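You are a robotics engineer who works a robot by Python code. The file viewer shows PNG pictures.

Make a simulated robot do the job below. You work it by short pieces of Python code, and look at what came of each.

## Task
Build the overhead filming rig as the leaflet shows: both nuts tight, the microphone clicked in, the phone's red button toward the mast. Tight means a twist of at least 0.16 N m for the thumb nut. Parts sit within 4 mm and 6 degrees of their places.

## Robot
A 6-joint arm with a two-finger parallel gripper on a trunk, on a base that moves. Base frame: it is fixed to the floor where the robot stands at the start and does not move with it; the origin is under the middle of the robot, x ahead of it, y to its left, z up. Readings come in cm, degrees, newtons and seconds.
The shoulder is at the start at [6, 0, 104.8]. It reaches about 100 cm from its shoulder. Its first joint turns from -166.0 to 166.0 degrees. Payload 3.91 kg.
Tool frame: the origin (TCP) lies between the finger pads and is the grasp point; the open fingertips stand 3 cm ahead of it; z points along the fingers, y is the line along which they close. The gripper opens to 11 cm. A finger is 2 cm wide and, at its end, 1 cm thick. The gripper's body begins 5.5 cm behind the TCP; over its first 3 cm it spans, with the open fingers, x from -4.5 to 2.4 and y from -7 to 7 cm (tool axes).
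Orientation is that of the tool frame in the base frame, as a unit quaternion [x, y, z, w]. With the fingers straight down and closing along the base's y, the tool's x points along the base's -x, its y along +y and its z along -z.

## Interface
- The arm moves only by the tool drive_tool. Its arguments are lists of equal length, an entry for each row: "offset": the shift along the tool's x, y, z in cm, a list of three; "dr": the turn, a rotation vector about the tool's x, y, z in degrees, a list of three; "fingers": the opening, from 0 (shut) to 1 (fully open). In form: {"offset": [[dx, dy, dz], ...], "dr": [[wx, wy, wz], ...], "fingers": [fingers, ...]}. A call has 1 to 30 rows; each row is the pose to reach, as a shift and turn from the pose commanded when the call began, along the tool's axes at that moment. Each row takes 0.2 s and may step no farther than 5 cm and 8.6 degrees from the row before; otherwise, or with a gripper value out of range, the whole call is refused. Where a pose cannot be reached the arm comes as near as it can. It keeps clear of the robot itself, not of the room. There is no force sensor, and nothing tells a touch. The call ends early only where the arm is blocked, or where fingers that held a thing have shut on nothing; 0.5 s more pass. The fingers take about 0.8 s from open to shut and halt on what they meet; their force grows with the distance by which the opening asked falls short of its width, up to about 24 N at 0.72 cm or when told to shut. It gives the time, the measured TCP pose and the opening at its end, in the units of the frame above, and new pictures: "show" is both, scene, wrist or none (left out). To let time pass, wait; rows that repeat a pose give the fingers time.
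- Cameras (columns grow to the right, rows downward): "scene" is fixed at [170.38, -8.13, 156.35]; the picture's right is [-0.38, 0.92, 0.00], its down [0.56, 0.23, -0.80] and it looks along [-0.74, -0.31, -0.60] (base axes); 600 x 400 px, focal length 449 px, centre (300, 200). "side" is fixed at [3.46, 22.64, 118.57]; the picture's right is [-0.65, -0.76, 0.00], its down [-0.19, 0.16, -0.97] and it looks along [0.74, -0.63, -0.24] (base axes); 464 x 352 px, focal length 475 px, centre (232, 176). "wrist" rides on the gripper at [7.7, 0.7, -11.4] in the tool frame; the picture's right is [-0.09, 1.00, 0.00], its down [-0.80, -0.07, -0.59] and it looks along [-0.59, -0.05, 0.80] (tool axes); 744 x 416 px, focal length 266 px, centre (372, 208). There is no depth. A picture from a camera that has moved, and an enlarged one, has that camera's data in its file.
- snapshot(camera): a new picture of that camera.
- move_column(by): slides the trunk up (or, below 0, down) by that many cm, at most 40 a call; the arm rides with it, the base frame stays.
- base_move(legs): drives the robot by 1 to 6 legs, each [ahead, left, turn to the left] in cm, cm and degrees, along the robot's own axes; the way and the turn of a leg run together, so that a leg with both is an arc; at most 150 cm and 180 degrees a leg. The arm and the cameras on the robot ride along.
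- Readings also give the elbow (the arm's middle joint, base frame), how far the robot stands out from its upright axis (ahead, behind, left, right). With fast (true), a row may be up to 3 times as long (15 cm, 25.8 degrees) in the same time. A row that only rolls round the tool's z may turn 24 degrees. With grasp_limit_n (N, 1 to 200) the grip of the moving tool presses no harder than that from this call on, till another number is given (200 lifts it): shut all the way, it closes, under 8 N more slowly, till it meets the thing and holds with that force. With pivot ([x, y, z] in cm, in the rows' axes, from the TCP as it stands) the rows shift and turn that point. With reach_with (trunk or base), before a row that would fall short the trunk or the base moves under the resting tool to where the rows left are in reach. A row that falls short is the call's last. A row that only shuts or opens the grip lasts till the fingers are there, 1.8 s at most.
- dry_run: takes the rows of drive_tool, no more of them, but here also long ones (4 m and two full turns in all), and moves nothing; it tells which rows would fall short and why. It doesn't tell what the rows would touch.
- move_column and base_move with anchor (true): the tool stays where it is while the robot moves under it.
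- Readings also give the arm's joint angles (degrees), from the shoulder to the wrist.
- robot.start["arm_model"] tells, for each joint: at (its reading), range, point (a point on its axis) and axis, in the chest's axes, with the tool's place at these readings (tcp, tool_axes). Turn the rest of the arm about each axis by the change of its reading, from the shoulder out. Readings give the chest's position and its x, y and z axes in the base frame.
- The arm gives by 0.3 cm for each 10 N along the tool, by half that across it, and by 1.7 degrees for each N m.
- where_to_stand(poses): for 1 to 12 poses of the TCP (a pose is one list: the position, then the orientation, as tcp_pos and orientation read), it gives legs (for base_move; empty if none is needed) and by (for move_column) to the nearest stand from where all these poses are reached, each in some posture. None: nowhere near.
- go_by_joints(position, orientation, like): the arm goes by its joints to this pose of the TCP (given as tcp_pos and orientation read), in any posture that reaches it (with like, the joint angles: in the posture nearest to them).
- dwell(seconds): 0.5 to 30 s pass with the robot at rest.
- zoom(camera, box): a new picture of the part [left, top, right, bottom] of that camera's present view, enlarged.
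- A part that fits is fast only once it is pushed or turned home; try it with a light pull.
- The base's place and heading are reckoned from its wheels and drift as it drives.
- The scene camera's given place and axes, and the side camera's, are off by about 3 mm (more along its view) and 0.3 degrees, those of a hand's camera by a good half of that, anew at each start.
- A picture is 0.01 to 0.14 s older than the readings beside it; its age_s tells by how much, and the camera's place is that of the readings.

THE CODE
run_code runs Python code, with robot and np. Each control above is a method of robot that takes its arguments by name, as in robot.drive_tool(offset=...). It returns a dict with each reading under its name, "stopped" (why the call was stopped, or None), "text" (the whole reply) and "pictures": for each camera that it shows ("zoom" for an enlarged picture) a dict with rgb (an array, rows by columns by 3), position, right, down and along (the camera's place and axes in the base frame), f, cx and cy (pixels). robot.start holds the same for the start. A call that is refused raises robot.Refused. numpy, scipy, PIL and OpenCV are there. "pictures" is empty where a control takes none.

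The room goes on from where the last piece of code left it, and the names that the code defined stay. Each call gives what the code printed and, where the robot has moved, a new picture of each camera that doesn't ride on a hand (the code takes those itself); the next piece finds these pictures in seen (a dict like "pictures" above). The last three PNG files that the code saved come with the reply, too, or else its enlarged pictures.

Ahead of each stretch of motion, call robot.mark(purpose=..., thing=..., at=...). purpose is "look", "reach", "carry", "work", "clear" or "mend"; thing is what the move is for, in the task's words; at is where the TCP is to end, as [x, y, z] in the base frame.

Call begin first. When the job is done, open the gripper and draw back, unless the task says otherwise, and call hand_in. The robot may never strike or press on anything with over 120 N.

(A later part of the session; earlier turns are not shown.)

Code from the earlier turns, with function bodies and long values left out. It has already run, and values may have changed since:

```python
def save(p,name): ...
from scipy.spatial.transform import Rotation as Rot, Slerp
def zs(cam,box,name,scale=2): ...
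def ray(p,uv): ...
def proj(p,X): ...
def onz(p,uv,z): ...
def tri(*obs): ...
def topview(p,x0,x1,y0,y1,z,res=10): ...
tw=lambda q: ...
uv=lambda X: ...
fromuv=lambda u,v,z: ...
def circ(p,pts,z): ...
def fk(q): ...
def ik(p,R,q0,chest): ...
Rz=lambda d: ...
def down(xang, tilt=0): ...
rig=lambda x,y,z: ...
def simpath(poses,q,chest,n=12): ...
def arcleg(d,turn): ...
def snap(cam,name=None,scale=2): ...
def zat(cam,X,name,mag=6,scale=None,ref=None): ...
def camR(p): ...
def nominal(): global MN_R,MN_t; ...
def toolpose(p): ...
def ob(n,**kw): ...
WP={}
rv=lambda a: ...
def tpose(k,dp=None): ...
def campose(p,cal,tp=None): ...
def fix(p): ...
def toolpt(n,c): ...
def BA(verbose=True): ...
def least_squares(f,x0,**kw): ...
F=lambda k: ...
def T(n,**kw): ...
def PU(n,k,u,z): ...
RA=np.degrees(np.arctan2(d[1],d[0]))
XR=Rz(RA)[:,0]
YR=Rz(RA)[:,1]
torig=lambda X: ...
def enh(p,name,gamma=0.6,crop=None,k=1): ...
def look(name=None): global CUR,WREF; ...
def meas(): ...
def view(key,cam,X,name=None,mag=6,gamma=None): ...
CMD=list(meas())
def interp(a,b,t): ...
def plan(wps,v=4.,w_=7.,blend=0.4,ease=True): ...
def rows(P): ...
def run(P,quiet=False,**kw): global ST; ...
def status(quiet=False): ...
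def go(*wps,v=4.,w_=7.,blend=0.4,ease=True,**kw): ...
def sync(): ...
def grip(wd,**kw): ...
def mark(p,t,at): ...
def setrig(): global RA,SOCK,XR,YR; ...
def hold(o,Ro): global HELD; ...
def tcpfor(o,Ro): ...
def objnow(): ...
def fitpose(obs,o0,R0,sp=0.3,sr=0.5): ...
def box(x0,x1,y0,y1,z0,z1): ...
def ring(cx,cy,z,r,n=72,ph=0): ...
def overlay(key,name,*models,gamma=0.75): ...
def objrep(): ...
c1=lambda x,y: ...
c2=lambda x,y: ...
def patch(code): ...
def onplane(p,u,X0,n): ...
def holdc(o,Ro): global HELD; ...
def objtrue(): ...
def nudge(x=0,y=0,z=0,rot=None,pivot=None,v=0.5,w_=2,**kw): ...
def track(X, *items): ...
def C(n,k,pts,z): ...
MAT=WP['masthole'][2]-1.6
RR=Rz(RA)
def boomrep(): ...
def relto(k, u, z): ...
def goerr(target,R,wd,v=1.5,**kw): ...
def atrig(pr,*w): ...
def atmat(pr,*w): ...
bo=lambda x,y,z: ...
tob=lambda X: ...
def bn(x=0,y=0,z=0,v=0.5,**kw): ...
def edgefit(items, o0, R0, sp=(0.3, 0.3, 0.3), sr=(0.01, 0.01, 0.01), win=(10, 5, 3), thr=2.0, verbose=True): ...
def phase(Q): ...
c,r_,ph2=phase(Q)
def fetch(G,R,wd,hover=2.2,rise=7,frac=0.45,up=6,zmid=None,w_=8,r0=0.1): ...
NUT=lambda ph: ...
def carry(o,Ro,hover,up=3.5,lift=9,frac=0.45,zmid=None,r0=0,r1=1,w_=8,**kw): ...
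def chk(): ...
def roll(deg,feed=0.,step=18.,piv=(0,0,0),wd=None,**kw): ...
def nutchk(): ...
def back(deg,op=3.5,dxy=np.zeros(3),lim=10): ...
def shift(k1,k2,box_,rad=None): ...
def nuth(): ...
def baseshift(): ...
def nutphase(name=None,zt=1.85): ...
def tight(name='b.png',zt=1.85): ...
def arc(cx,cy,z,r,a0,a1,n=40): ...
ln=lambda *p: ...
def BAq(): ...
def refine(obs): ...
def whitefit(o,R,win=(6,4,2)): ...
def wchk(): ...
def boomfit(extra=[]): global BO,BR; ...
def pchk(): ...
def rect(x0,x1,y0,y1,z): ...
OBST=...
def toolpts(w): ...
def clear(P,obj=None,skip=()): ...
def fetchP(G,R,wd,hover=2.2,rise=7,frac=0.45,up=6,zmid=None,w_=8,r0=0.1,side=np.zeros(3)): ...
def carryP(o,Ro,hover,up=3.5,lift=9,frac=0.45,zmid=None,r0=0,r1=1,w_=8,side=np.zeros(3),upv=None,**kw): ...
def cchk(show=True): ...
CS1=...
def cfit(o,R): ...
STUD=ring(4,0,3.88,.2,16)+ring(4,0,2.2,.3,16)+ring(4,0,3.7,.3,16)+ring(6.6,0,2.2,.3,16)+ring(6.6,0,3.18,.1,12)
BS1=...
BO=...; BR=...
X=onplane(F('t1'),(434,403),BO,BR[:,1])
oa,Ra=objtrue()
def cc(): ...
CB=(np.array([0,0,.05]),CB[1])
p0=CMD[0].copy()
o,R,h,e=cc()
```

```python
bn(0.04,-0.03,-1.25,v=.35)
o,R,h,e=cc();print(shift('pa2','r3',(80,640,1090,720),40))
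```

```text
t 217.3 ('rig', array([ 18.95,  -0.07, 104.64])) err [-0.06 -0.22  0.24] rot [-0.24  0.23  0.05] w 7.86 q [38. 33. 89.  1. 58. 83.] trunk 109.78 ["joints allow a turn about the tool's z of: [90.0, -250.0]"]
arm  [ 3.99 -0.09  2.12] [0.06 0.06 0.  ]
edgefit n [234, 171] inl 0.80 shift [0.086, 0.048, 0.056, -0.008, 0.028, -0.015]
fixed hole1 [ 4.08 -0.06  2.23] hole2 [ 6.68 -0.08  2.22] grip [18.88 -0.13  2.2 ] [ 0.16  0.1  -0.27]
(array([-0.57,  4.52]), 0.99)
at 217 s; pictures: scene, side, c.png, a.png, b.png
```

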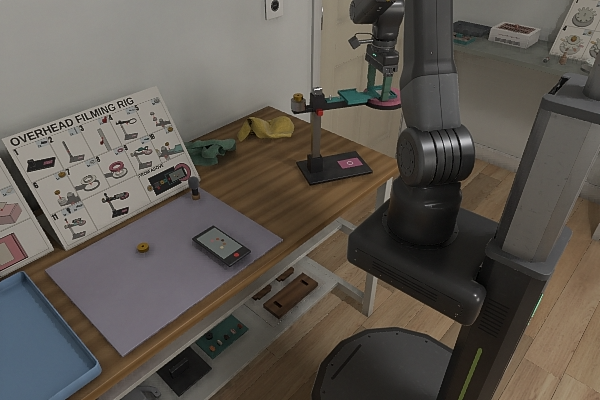

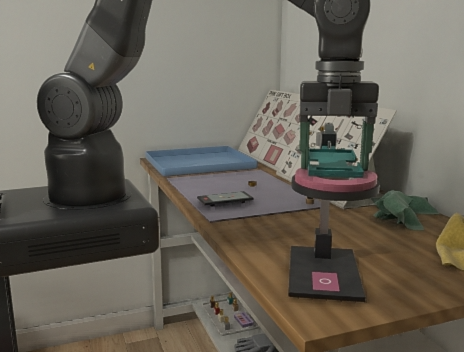

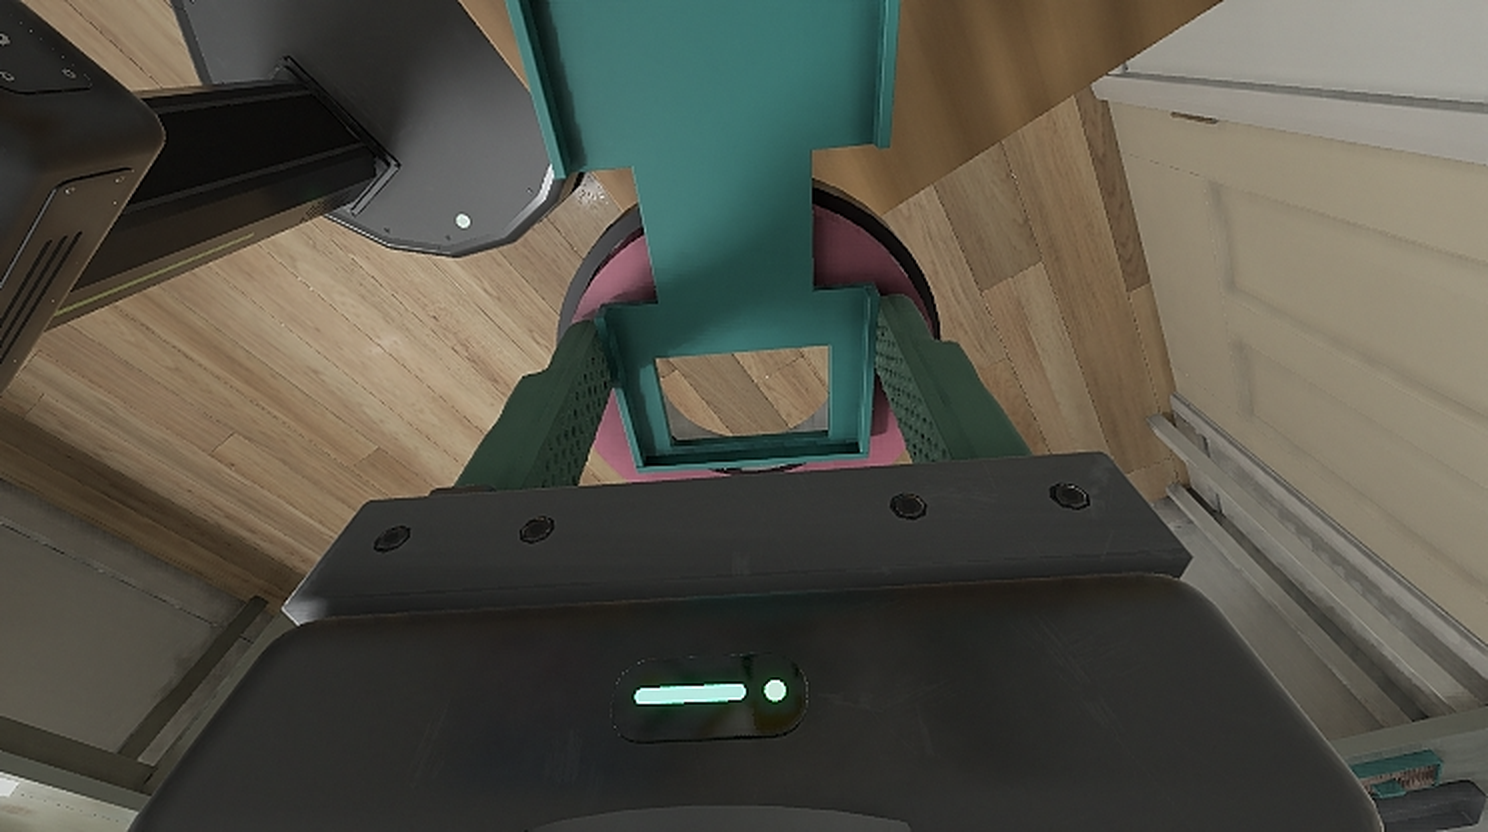

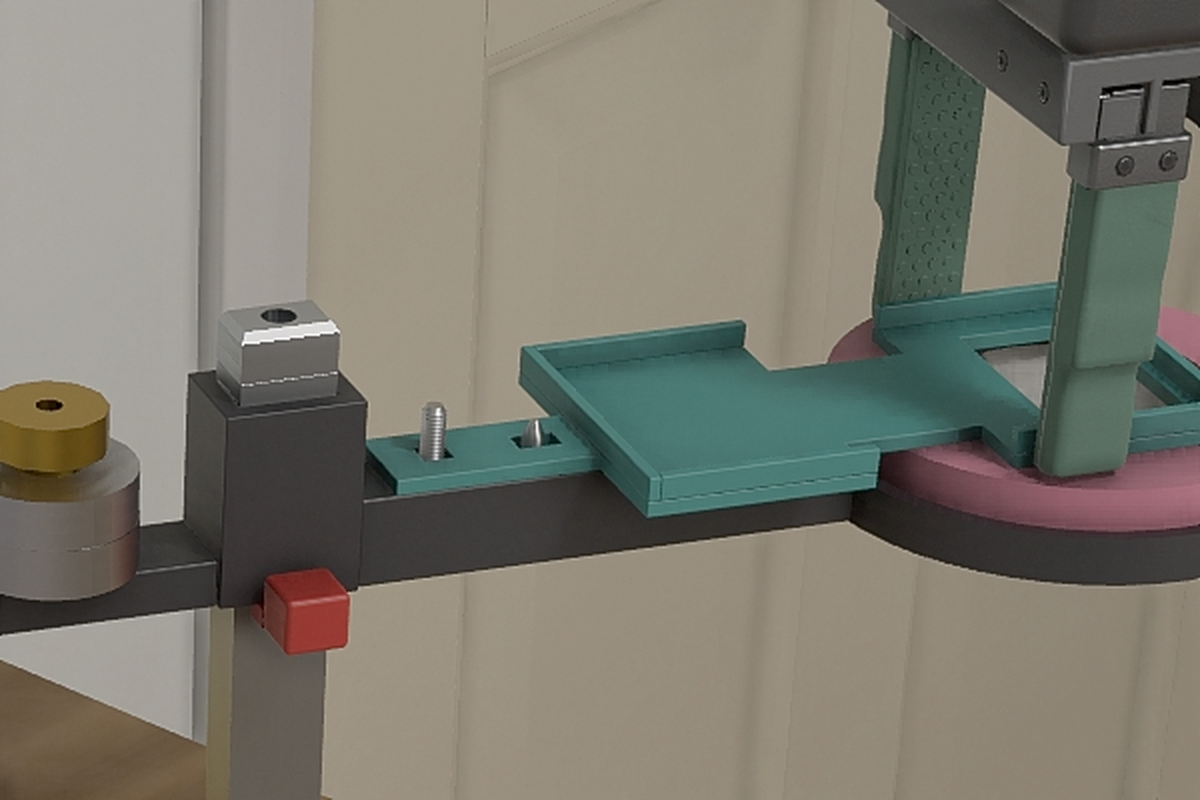

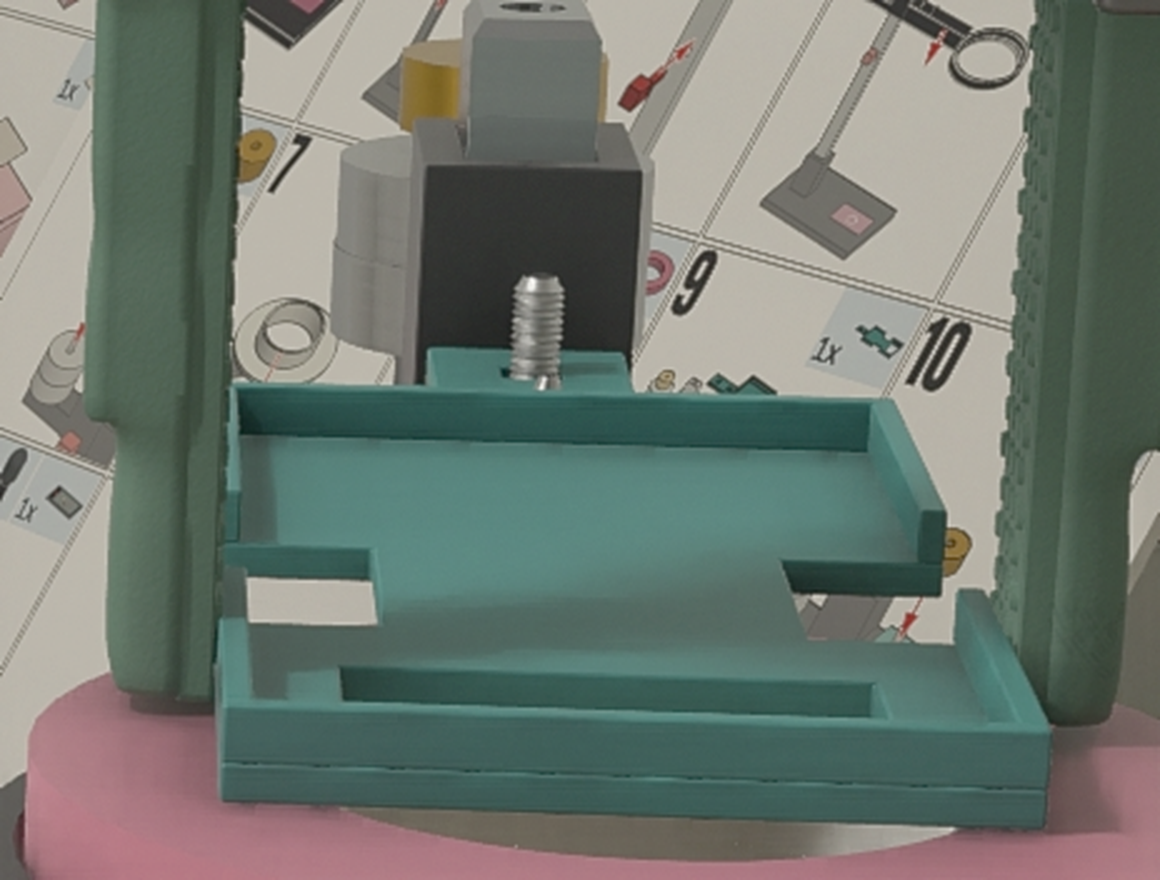

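```python
mark('clear','phone cradle',CMD[0])
grip(8.9)
look();view('t1','scene',rig(8.5,0,103),'a.png');view('t2','side',rig(12,0,103),'b.png',mag=6);view('r3','side',rig(21,0,101),None,4.5);view('k4','side',rig(4,0,101))
BS1=ln((-1.72,1.32,2.2),(-1.72,1.32,4.8),(-1.1,1.32,4.8))+ln((1.72,0.2,4.8),(1.72,-1.32,4.8),(1.72,-1.32,4))+ln((2.2,-1.2,0),(14.5,-1.2,0))
BK4=ln((1.72,-1.32,3),(1.72,-1.32,4.8),(1.72,1.32,4.8),(1.72,1.32,3))
def bfit(keys=('t1','r3','k4')):
    global BO,BR
    M={'t1':BS1,'r3':arc(21,0,0,6.5,-80,80),'k4':BK4}
    BO,BR=edgefit([(k,M[k]) for k in keys],BO,BR,sp=(.15,.1,.05),sr=(.3,.4,.8),win=(8,4,2));boomrep()
bfit();o,R,h,e=cfit(o,R)
print(ph2,WP['n2'],uv(WP['n2']))
GN=np.r_[WP['n2'][:2],MAT+3.3];RN=down(ph2+15)
P=fetchP(GN,RN,3.8,hover=2.2,rise=7,frac=.4,zmid=112,side=-2*YR,r0=0)
print(len(P),clear(P),robot.dry_run(**rows(P[:30]))['text'])
for p in P[:6]: print(torig(p[0]),round(p[2],1))
```

```text
t 218.1 ('rig', array([ 19.07,  -0.21, 104.59])) err [ 0.06 -0.36  0.18] rot [-0.42  0.2   0.05] w 8.87 q [38. 33. 89.  1. 58. 82.] trunk 109.77 ["joints allow a turn about the tool's z of: [90.0, -250.0]"]
edgefit n [118, 117, 41] inl 0.86 shift [0.019, -0.003, 0.011, 0.092, 0.111, 0.008]
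boom [ 0.15  0.01 99.77] [ 0.11  1.18 -0.03] stud1 [ -5.35   0.01 104.68] stud2 [  4.23   0.   103.57] hoop [ 21.17   0.   100.53]
edgefit n [245, 169] inl 0.79 shift [-0.014, 0.01, -0.014, -0.115, -0.081, 0.04]
fixed hole1 [ 4.04 -0.04  2.21] hole2 [ 6.64 -0.06  2.22] grip [18.84 -0.11  2.24] [-0.05 -0.09 -0.24]
9.566907131259939 [109.87 -76.91  80.02] [129.81 -33.7   80.02]
25 {'mast': (2.44, 8), 'rear': (3.84, 10), 'bar': (4.27, 1), 'stud': (5.07, 6), 'hoop': (0.14, 1), 'mic': (12.38, 19)} every row is in reach
[ 19.01   0.15 105.97] 8.9
[ 18.98   0.14 109.09] 8.9
[ 16.52  -0.7  111.44] 8.7
[ 12.82  -1.97 111.53] 8.5
[  9.13  -3.24 111.61] 8.2
[  5.43  -4.51 111.69] 7.9
at 218 s; pictures: scene, side, a.png, b.png
```

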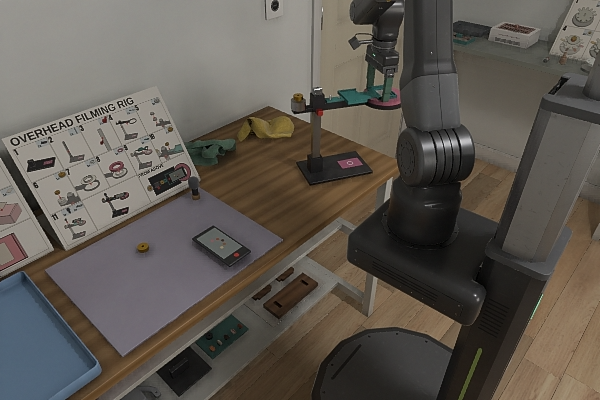

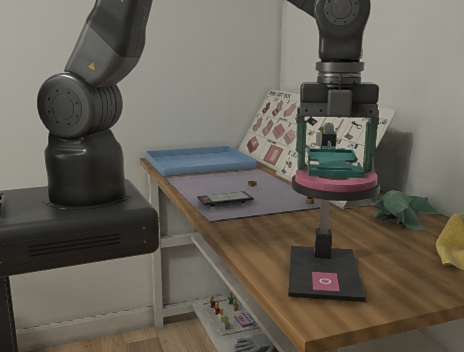

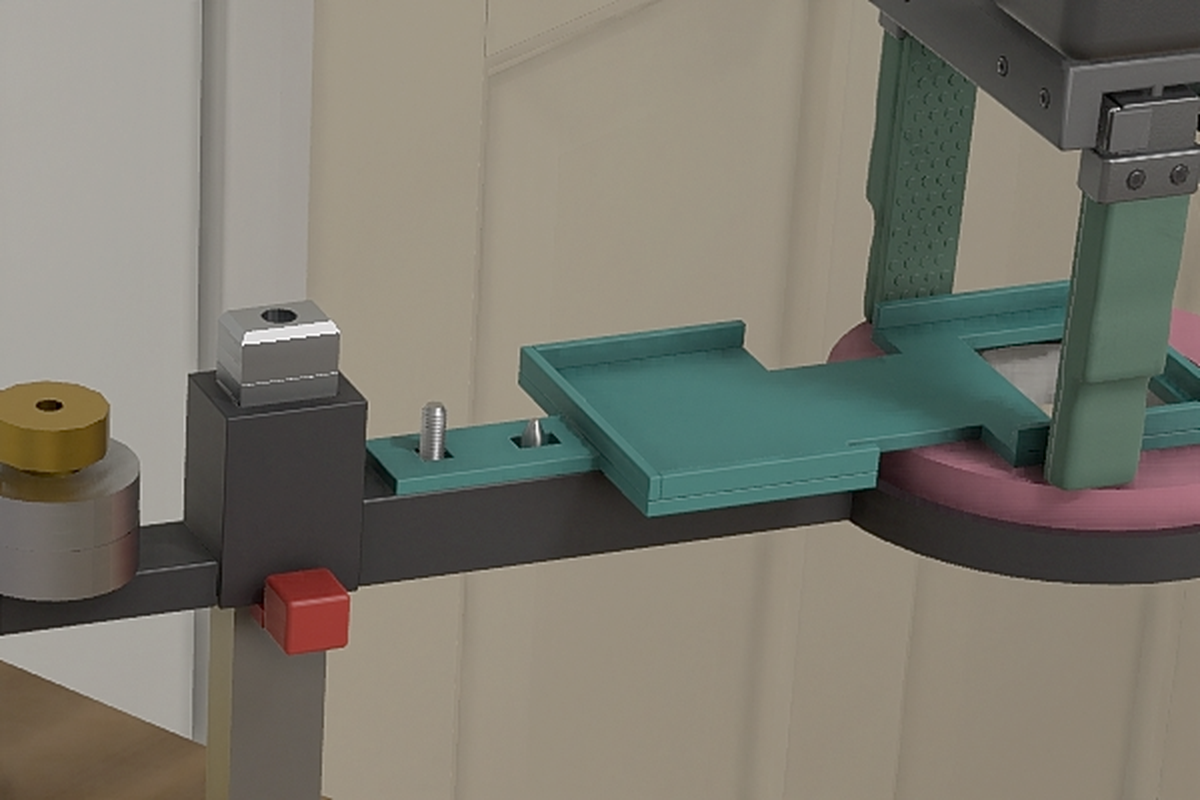

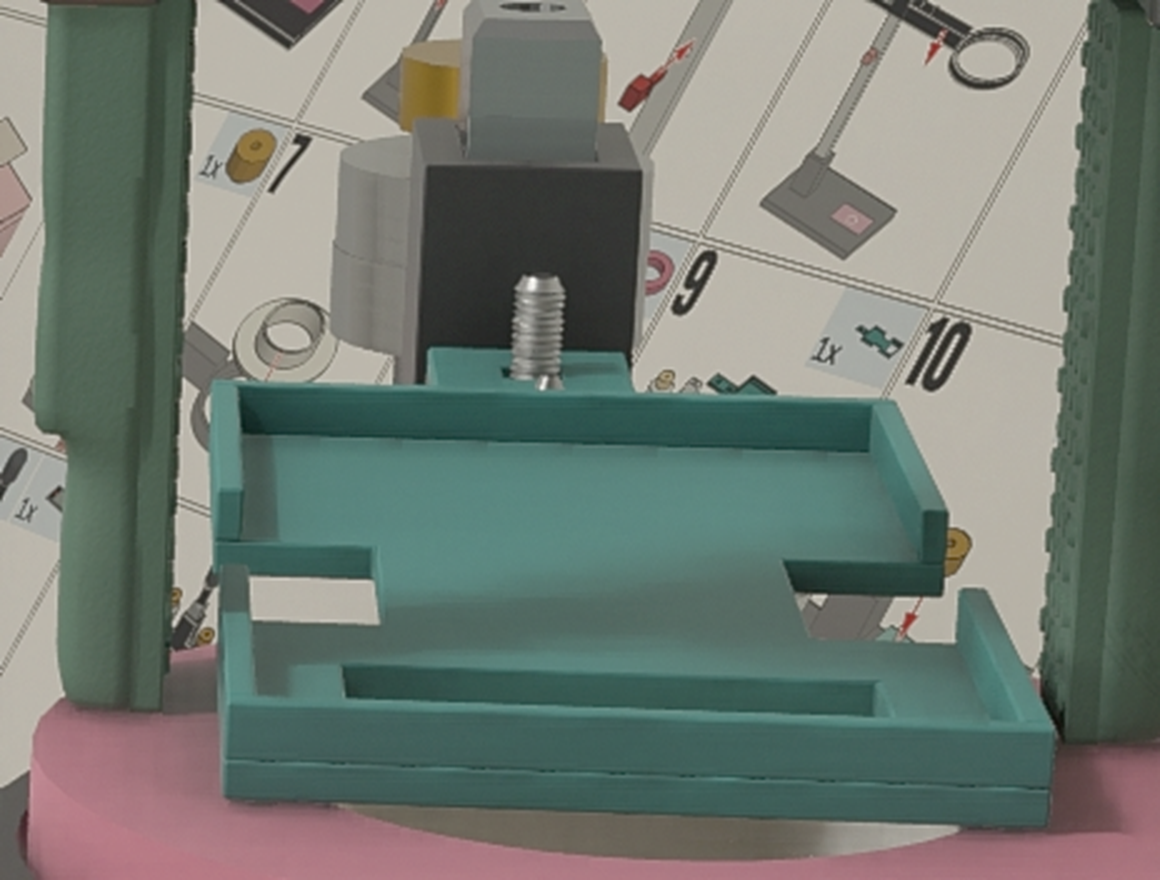

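```python
CRO2,CRR2=o,R
OBST['cradle']=((7.8,-4,101),(23.4,4,102.9))
mark('reach','second thumb nut',GN);run(P)
look('c.png');view('nw','wrist',WP['n2'],'a.png',mag=4);view('ns','scene',WP['n2']);view('nd','side',WP['n2'],'b.png')
t,Rt=tpose(CUR)
Xn,Rn=edgefit([('nw',NUT(ph2))],WP['n2'],np.eye(3),sp=(.3,.3,.01),sr=(.01,.01,5),win=(12,6,3))
print('nut in tool',Rt.T@(Xn-t),Rot.from_matrix(Rn).as_rotvec(degrees=True))
overlay('nw','a.png',(NUT(ph2),Xn,Rn))
```

```text
t 224.1 ('uv', array([129.63, -33.7 ,  84.07])) err [ 0.1  -0.    0.35] rot [ 0.14 -0.   -0.22] w 3.85 q [-40.  70.  55.   0.  55.  88.] trunk 109.84 ["joints allow a turn about the tool's z of: [80.0, -260.0]"]
edgefit n [60] inl 1.00 shift [0.108, 0.025, -0.0, 0.0, -0.0, -0.14]
nut in tool [0.24 0.15 4.05] [ 0.   -0.   -0.14]
at 224 s; pictures: scene, side, c.png, b.png, a.png
```

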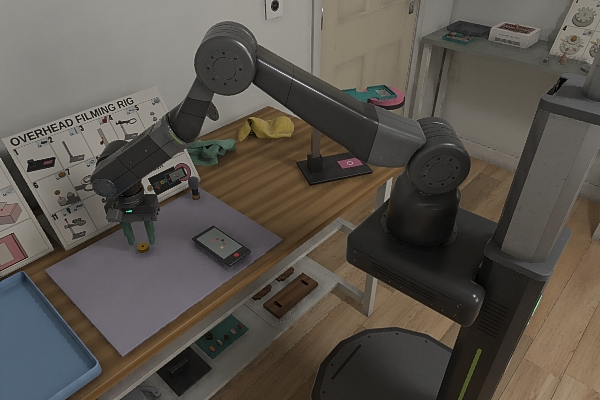

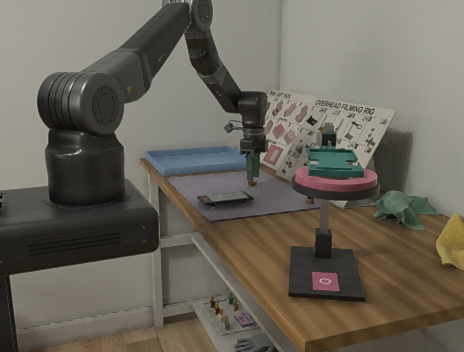

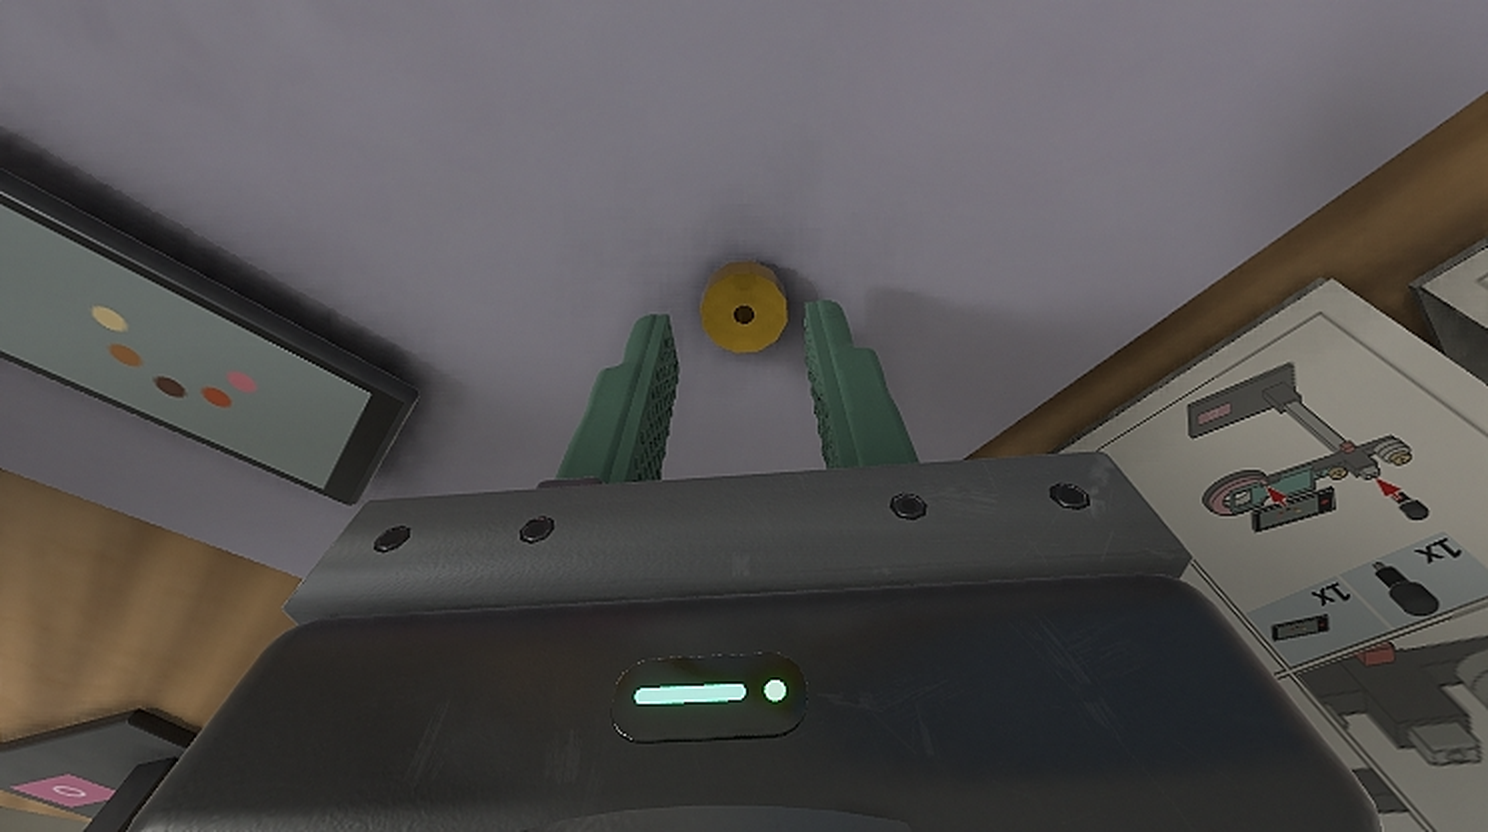

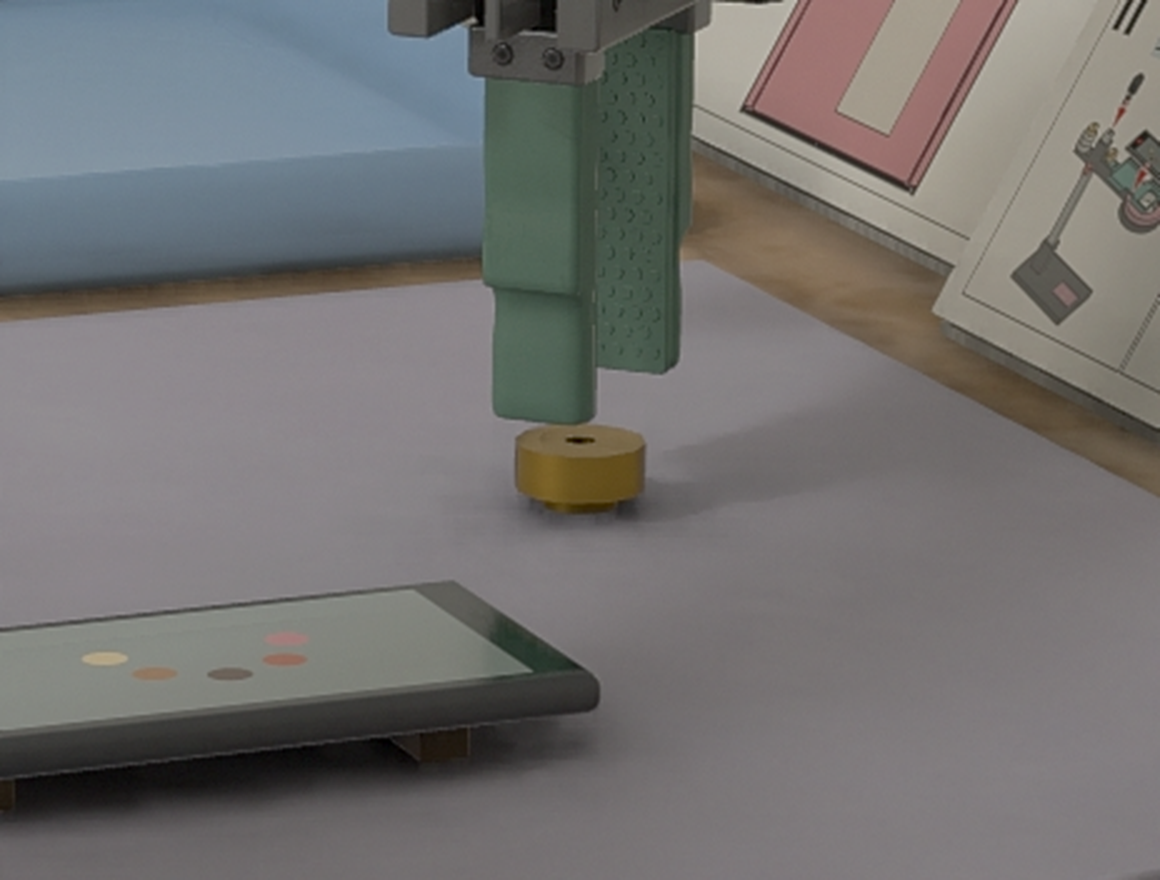

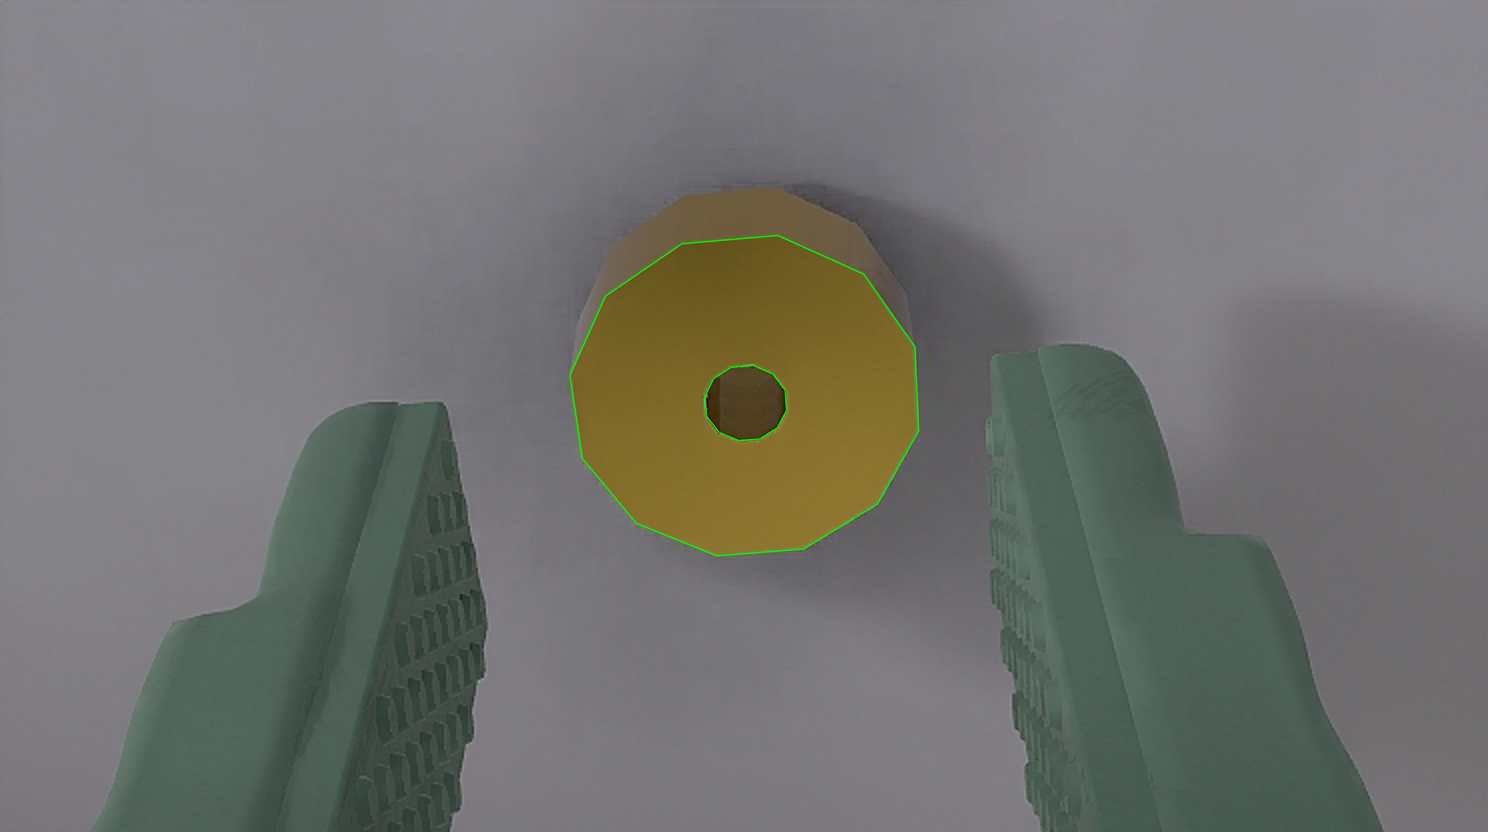

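```python
p=zs('wrist',[560,160,744,345],None,2);enh(p,'c.png',.8)
goerr(np.r_[Xn[:2],MAT+3.33],RN,3.6)
grip(0)
look();t,Rt=tpose(CUR);view('nw','wrist',Xn,None,mag=4)
X2,R2=edgefit([('nw',NUT(ph2))],np.r_[t[:2],80.02],np.eye(3),sp=(.3,.3,.1),sr=(.01,.01,5),win=(14,6,3))
print('nut in tool',Rt.T@(X2-t),Rot.from_matrix(R2).as_rotvec(degrees=True))
overlay('nw','a.png',(NUT(ph2),X2,R2));view('nd','side',WP['n2'],'b.png')
```

```text
t 225.3 ('uv', array([130.14, -33.65,  82.07])) err [ 0.33 -0.02  0.47] rot [ 0.07  0.13 -0.32] w 3.53 q [-41.  72.  54.   0.  54.  88.] trunk 109.84 ["joints allow a turn about the tool's z of: [80.0, -260.0]"]
t 226.1 ('uv', array([130.02, -33.55,  81.94])) err [0.21 0.09 0.34] rot [ 0.33  0.22 -0.23] w 2.62 q [-41.  72.  54.   0.  54.  88.] trunk 109.83 ["joints allow a turn about the tool's z of: [80.0, -260.0]"]
edgefit n [60] inl 0.92 shift [-0.194, -0.08, 0.046, -0.0, 0.0, 0.026]
nut in tool [-0.21  0.    1.87] [-0.    0.    0.03]
at 226 s; pictures: scene, side, c.png, a.png, b.png
```

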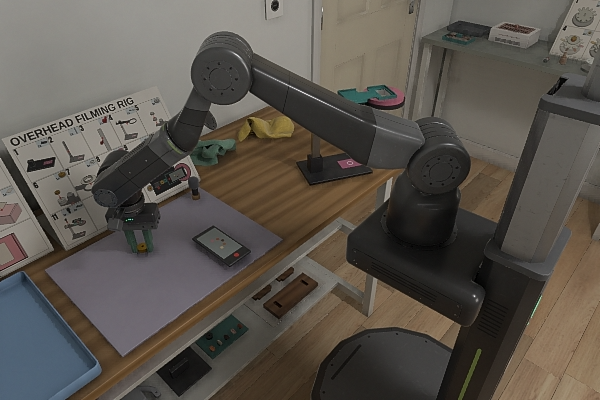

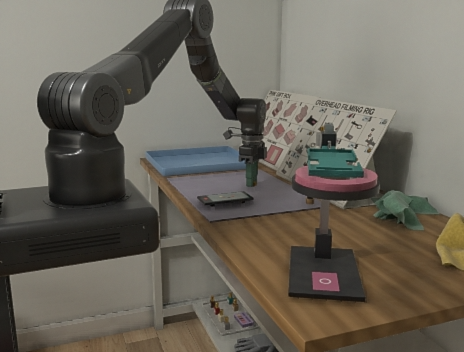

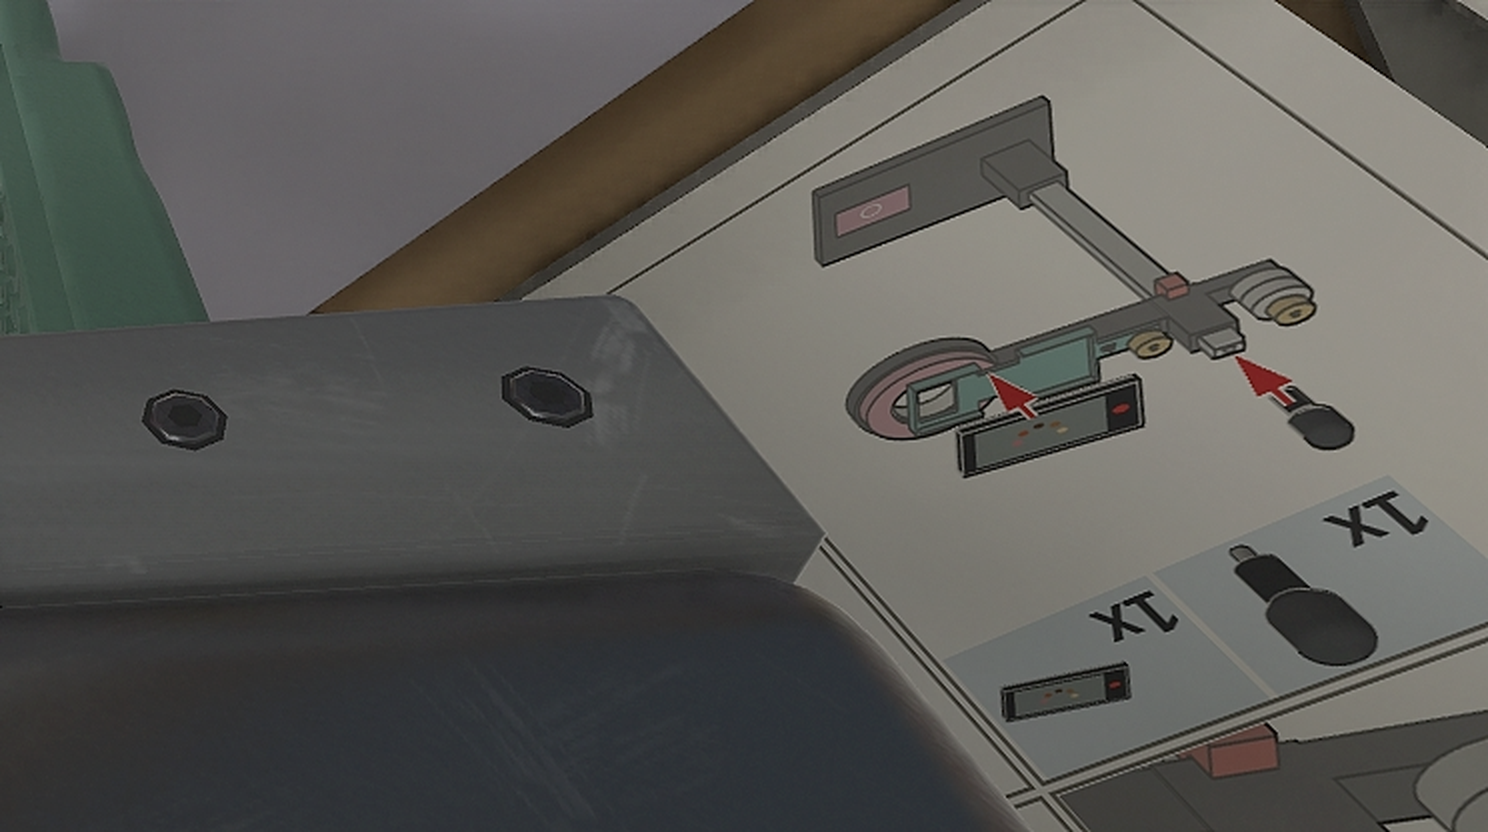

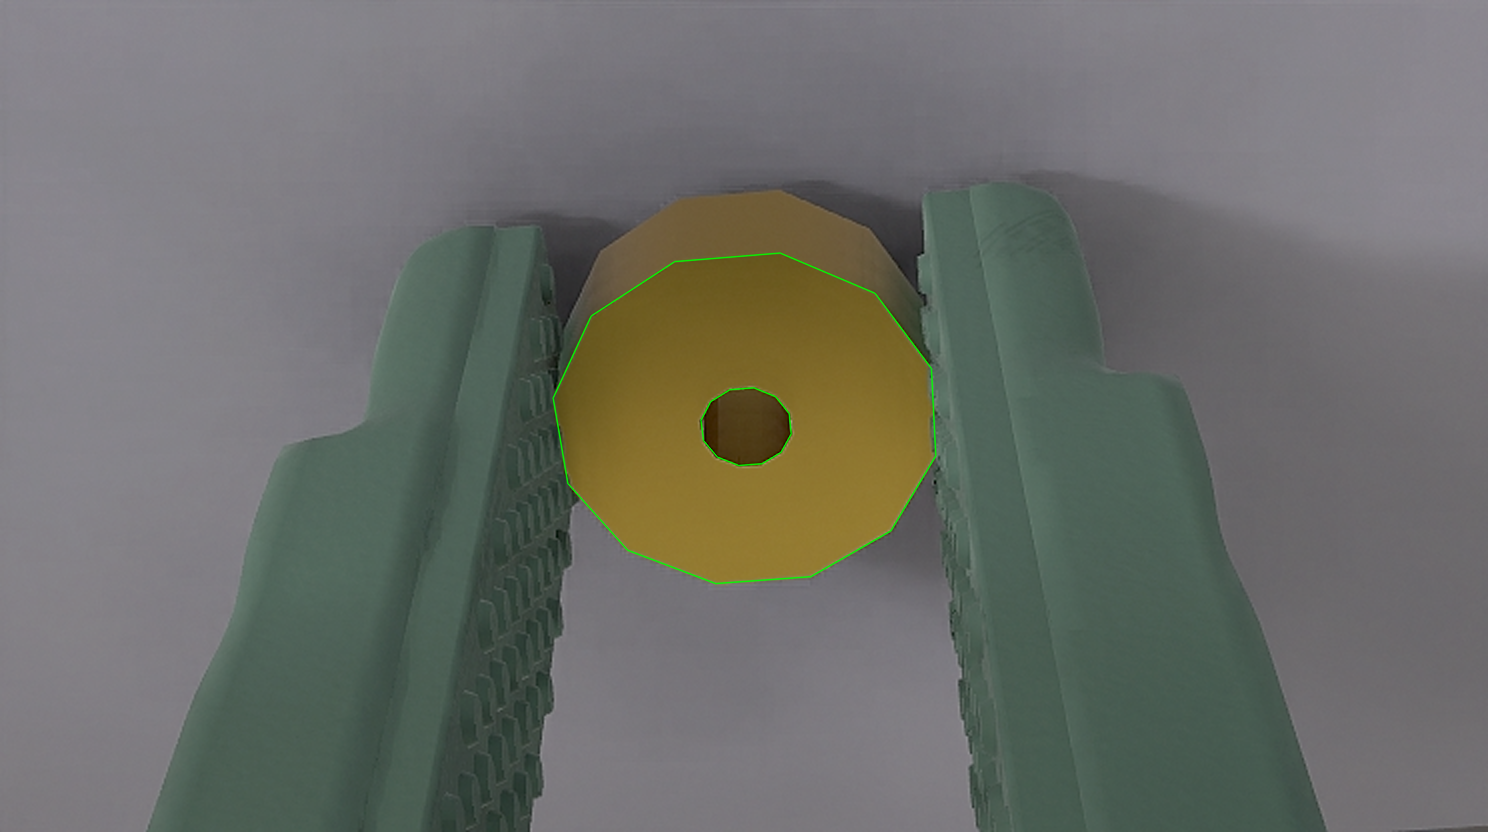

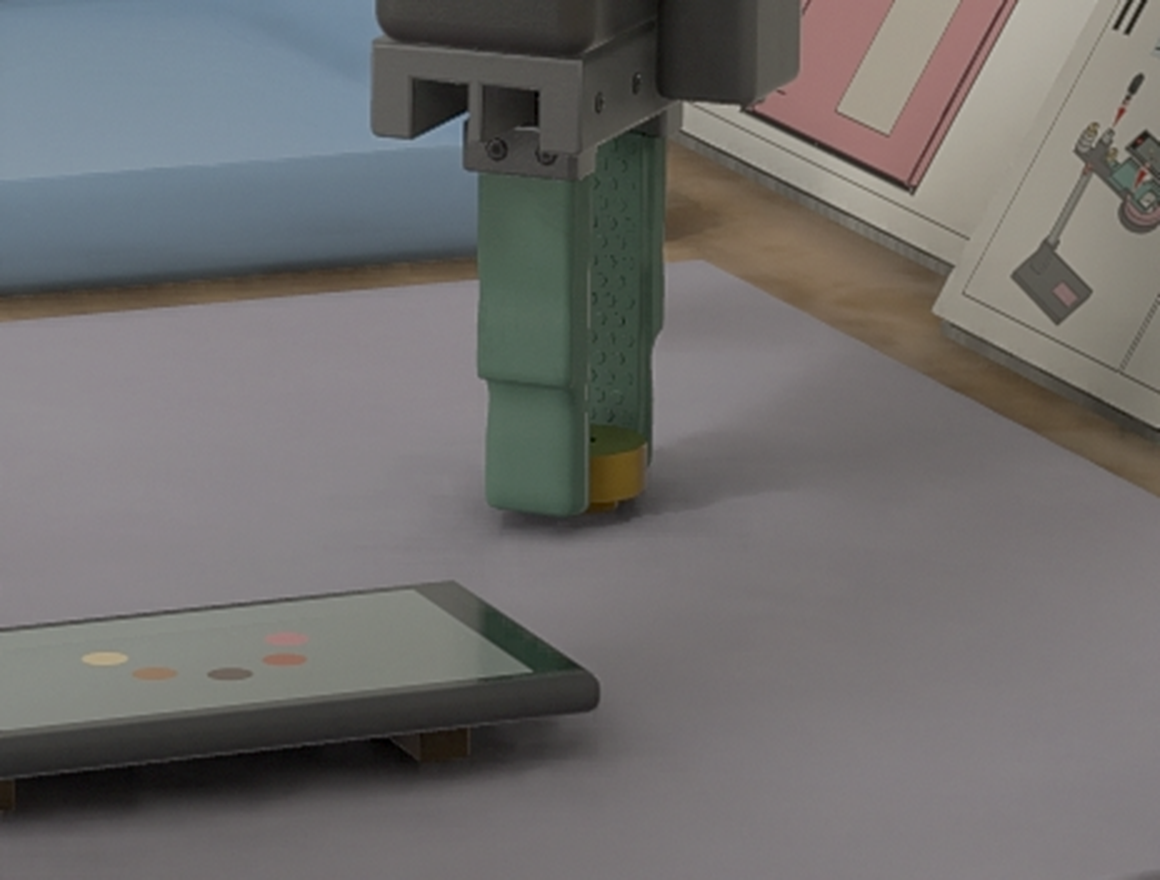

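```python
FL=np.diag([1,-1,-1.])
HELD=(np.array([-.21,0,3.27]),FL)
RT0=BR@RR.T@down(RA+30)
NP_=np.array([(1.4*np.cos(a),1.4*np.sin(a),z) for a in np.linspace(0,6.28,12) for z in(0,1.4)])
OBST['mast']=((-1.6,-1.4,80),(2.0,1.4,104.6));OBST['mtop']=((-1.1,-.9,100),(1.5,.9,106.3))
P=carryP(bo(4,0,3.88),RT0@FL,0.9,up=4,lift=8,frac=.55,zmid=110,side=-4*YR,upv=0.8*XR-1*YR,r1=.98)
print(len(P),clear(P[:-3],NP_),clear(P,NP_));d=robot.dry_run(**rows(P[:30]))['text'];print(d)
for p in P[-9:]: print(torig(p[0]))
```

```text
22 {'mast': (3.4, 19), 'rear': (3.21, 18), 'bar': (6.03, 19), 'stud': (4.78, 19), 'hoop': (13.31, 19), 'mic': (14.19, 7), 'cradle': (7.13, 19), 'mtop': (1.77, 19)} {'mast': (1.04, 22), 'rear': (3.21, 18), 'bar': (2.24, 22), 'stud': (0.64, 22), 'hoop': (9.03, 22), 'mic': (14.19, 7), 'cradle': (2.41, 22), 'mtop': (1.54, 22)}
every row is in reach
[-15.73 -10.63 109.89]
[-12.25  -9.14 110.43]
[ -8.76  -7.51 110.7 ]
[ -5.26  -5.84 110.9 ]
[ -1.76  -4.17 111.11]
[  1.74  -2.5  111.31]
[  5.04  -0.79 111.13]
[  4.91   0.   108.76]
[  4.64   0.31 107.53]
at 226 s; pictures: scene, side
```

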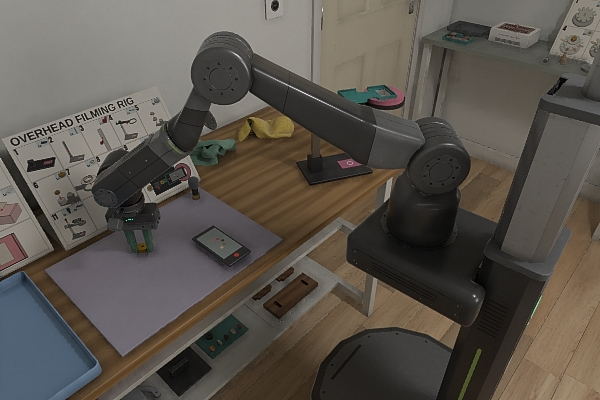

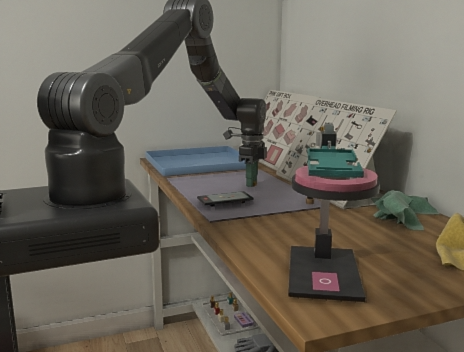

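```python
P=carryP(bo(4,0,3.88),RT0@FL,0.9,up=4.8,lift=8,frac=.55,zmid=110.5,side=-4*YR,upv=0.8*XR-1*YR,r1=.98)
print(clear(P[:-3],NP_))
mark('carry','second thumb nut',tcpfor(bo(4,0,3.0),RT0@FL)[0]);run(P)
def nchk():
    look();view('t1','scene',rig(6,0,104),'a.png');view('t2','side',rig(4,0,104),'b.png');view('k4','side',rig(4,0,101));view('r3','side',rig(21,0,101),None,4.5)
    view('t3','wrist',bo(3.6,0,4.5),'c.png',mag=3)
    o,R=objtrue();print('arm',tob(o),Rot.from_matrix(BR.T@R@FL@RT0.T@BR).as_rotvec(degrees=True));return o,R
o,R=nchk()
```

```text
{'mast': (4.13, 19), 'rear': (3.92, 18), 'bar': (6.78, 19), 'stud': (5.38, 19), 'hoop': (13.28, 19), 'mic': (14.28, 7), 'cradle': (7.4, 19), 'mtop': (2.52, 19)}
t 231.6 ('rig', array([  4.4 ,   0.04, 107.78])) err [-0.24 -0.27  0.25] rot [-0.48  0.09 -0.01] w 2.62 q [  20.   29.   89.    1.   62. -109.] trunk 109.84 ["joints allow a turn about the tool's z of: [280.0, -60.0]"]
arm [ 3.91 -0.07  4.83] [-0.18 -0.06 -0.06]
at 232 s; pictures: scene, side, a.png, b.png, c.png
```

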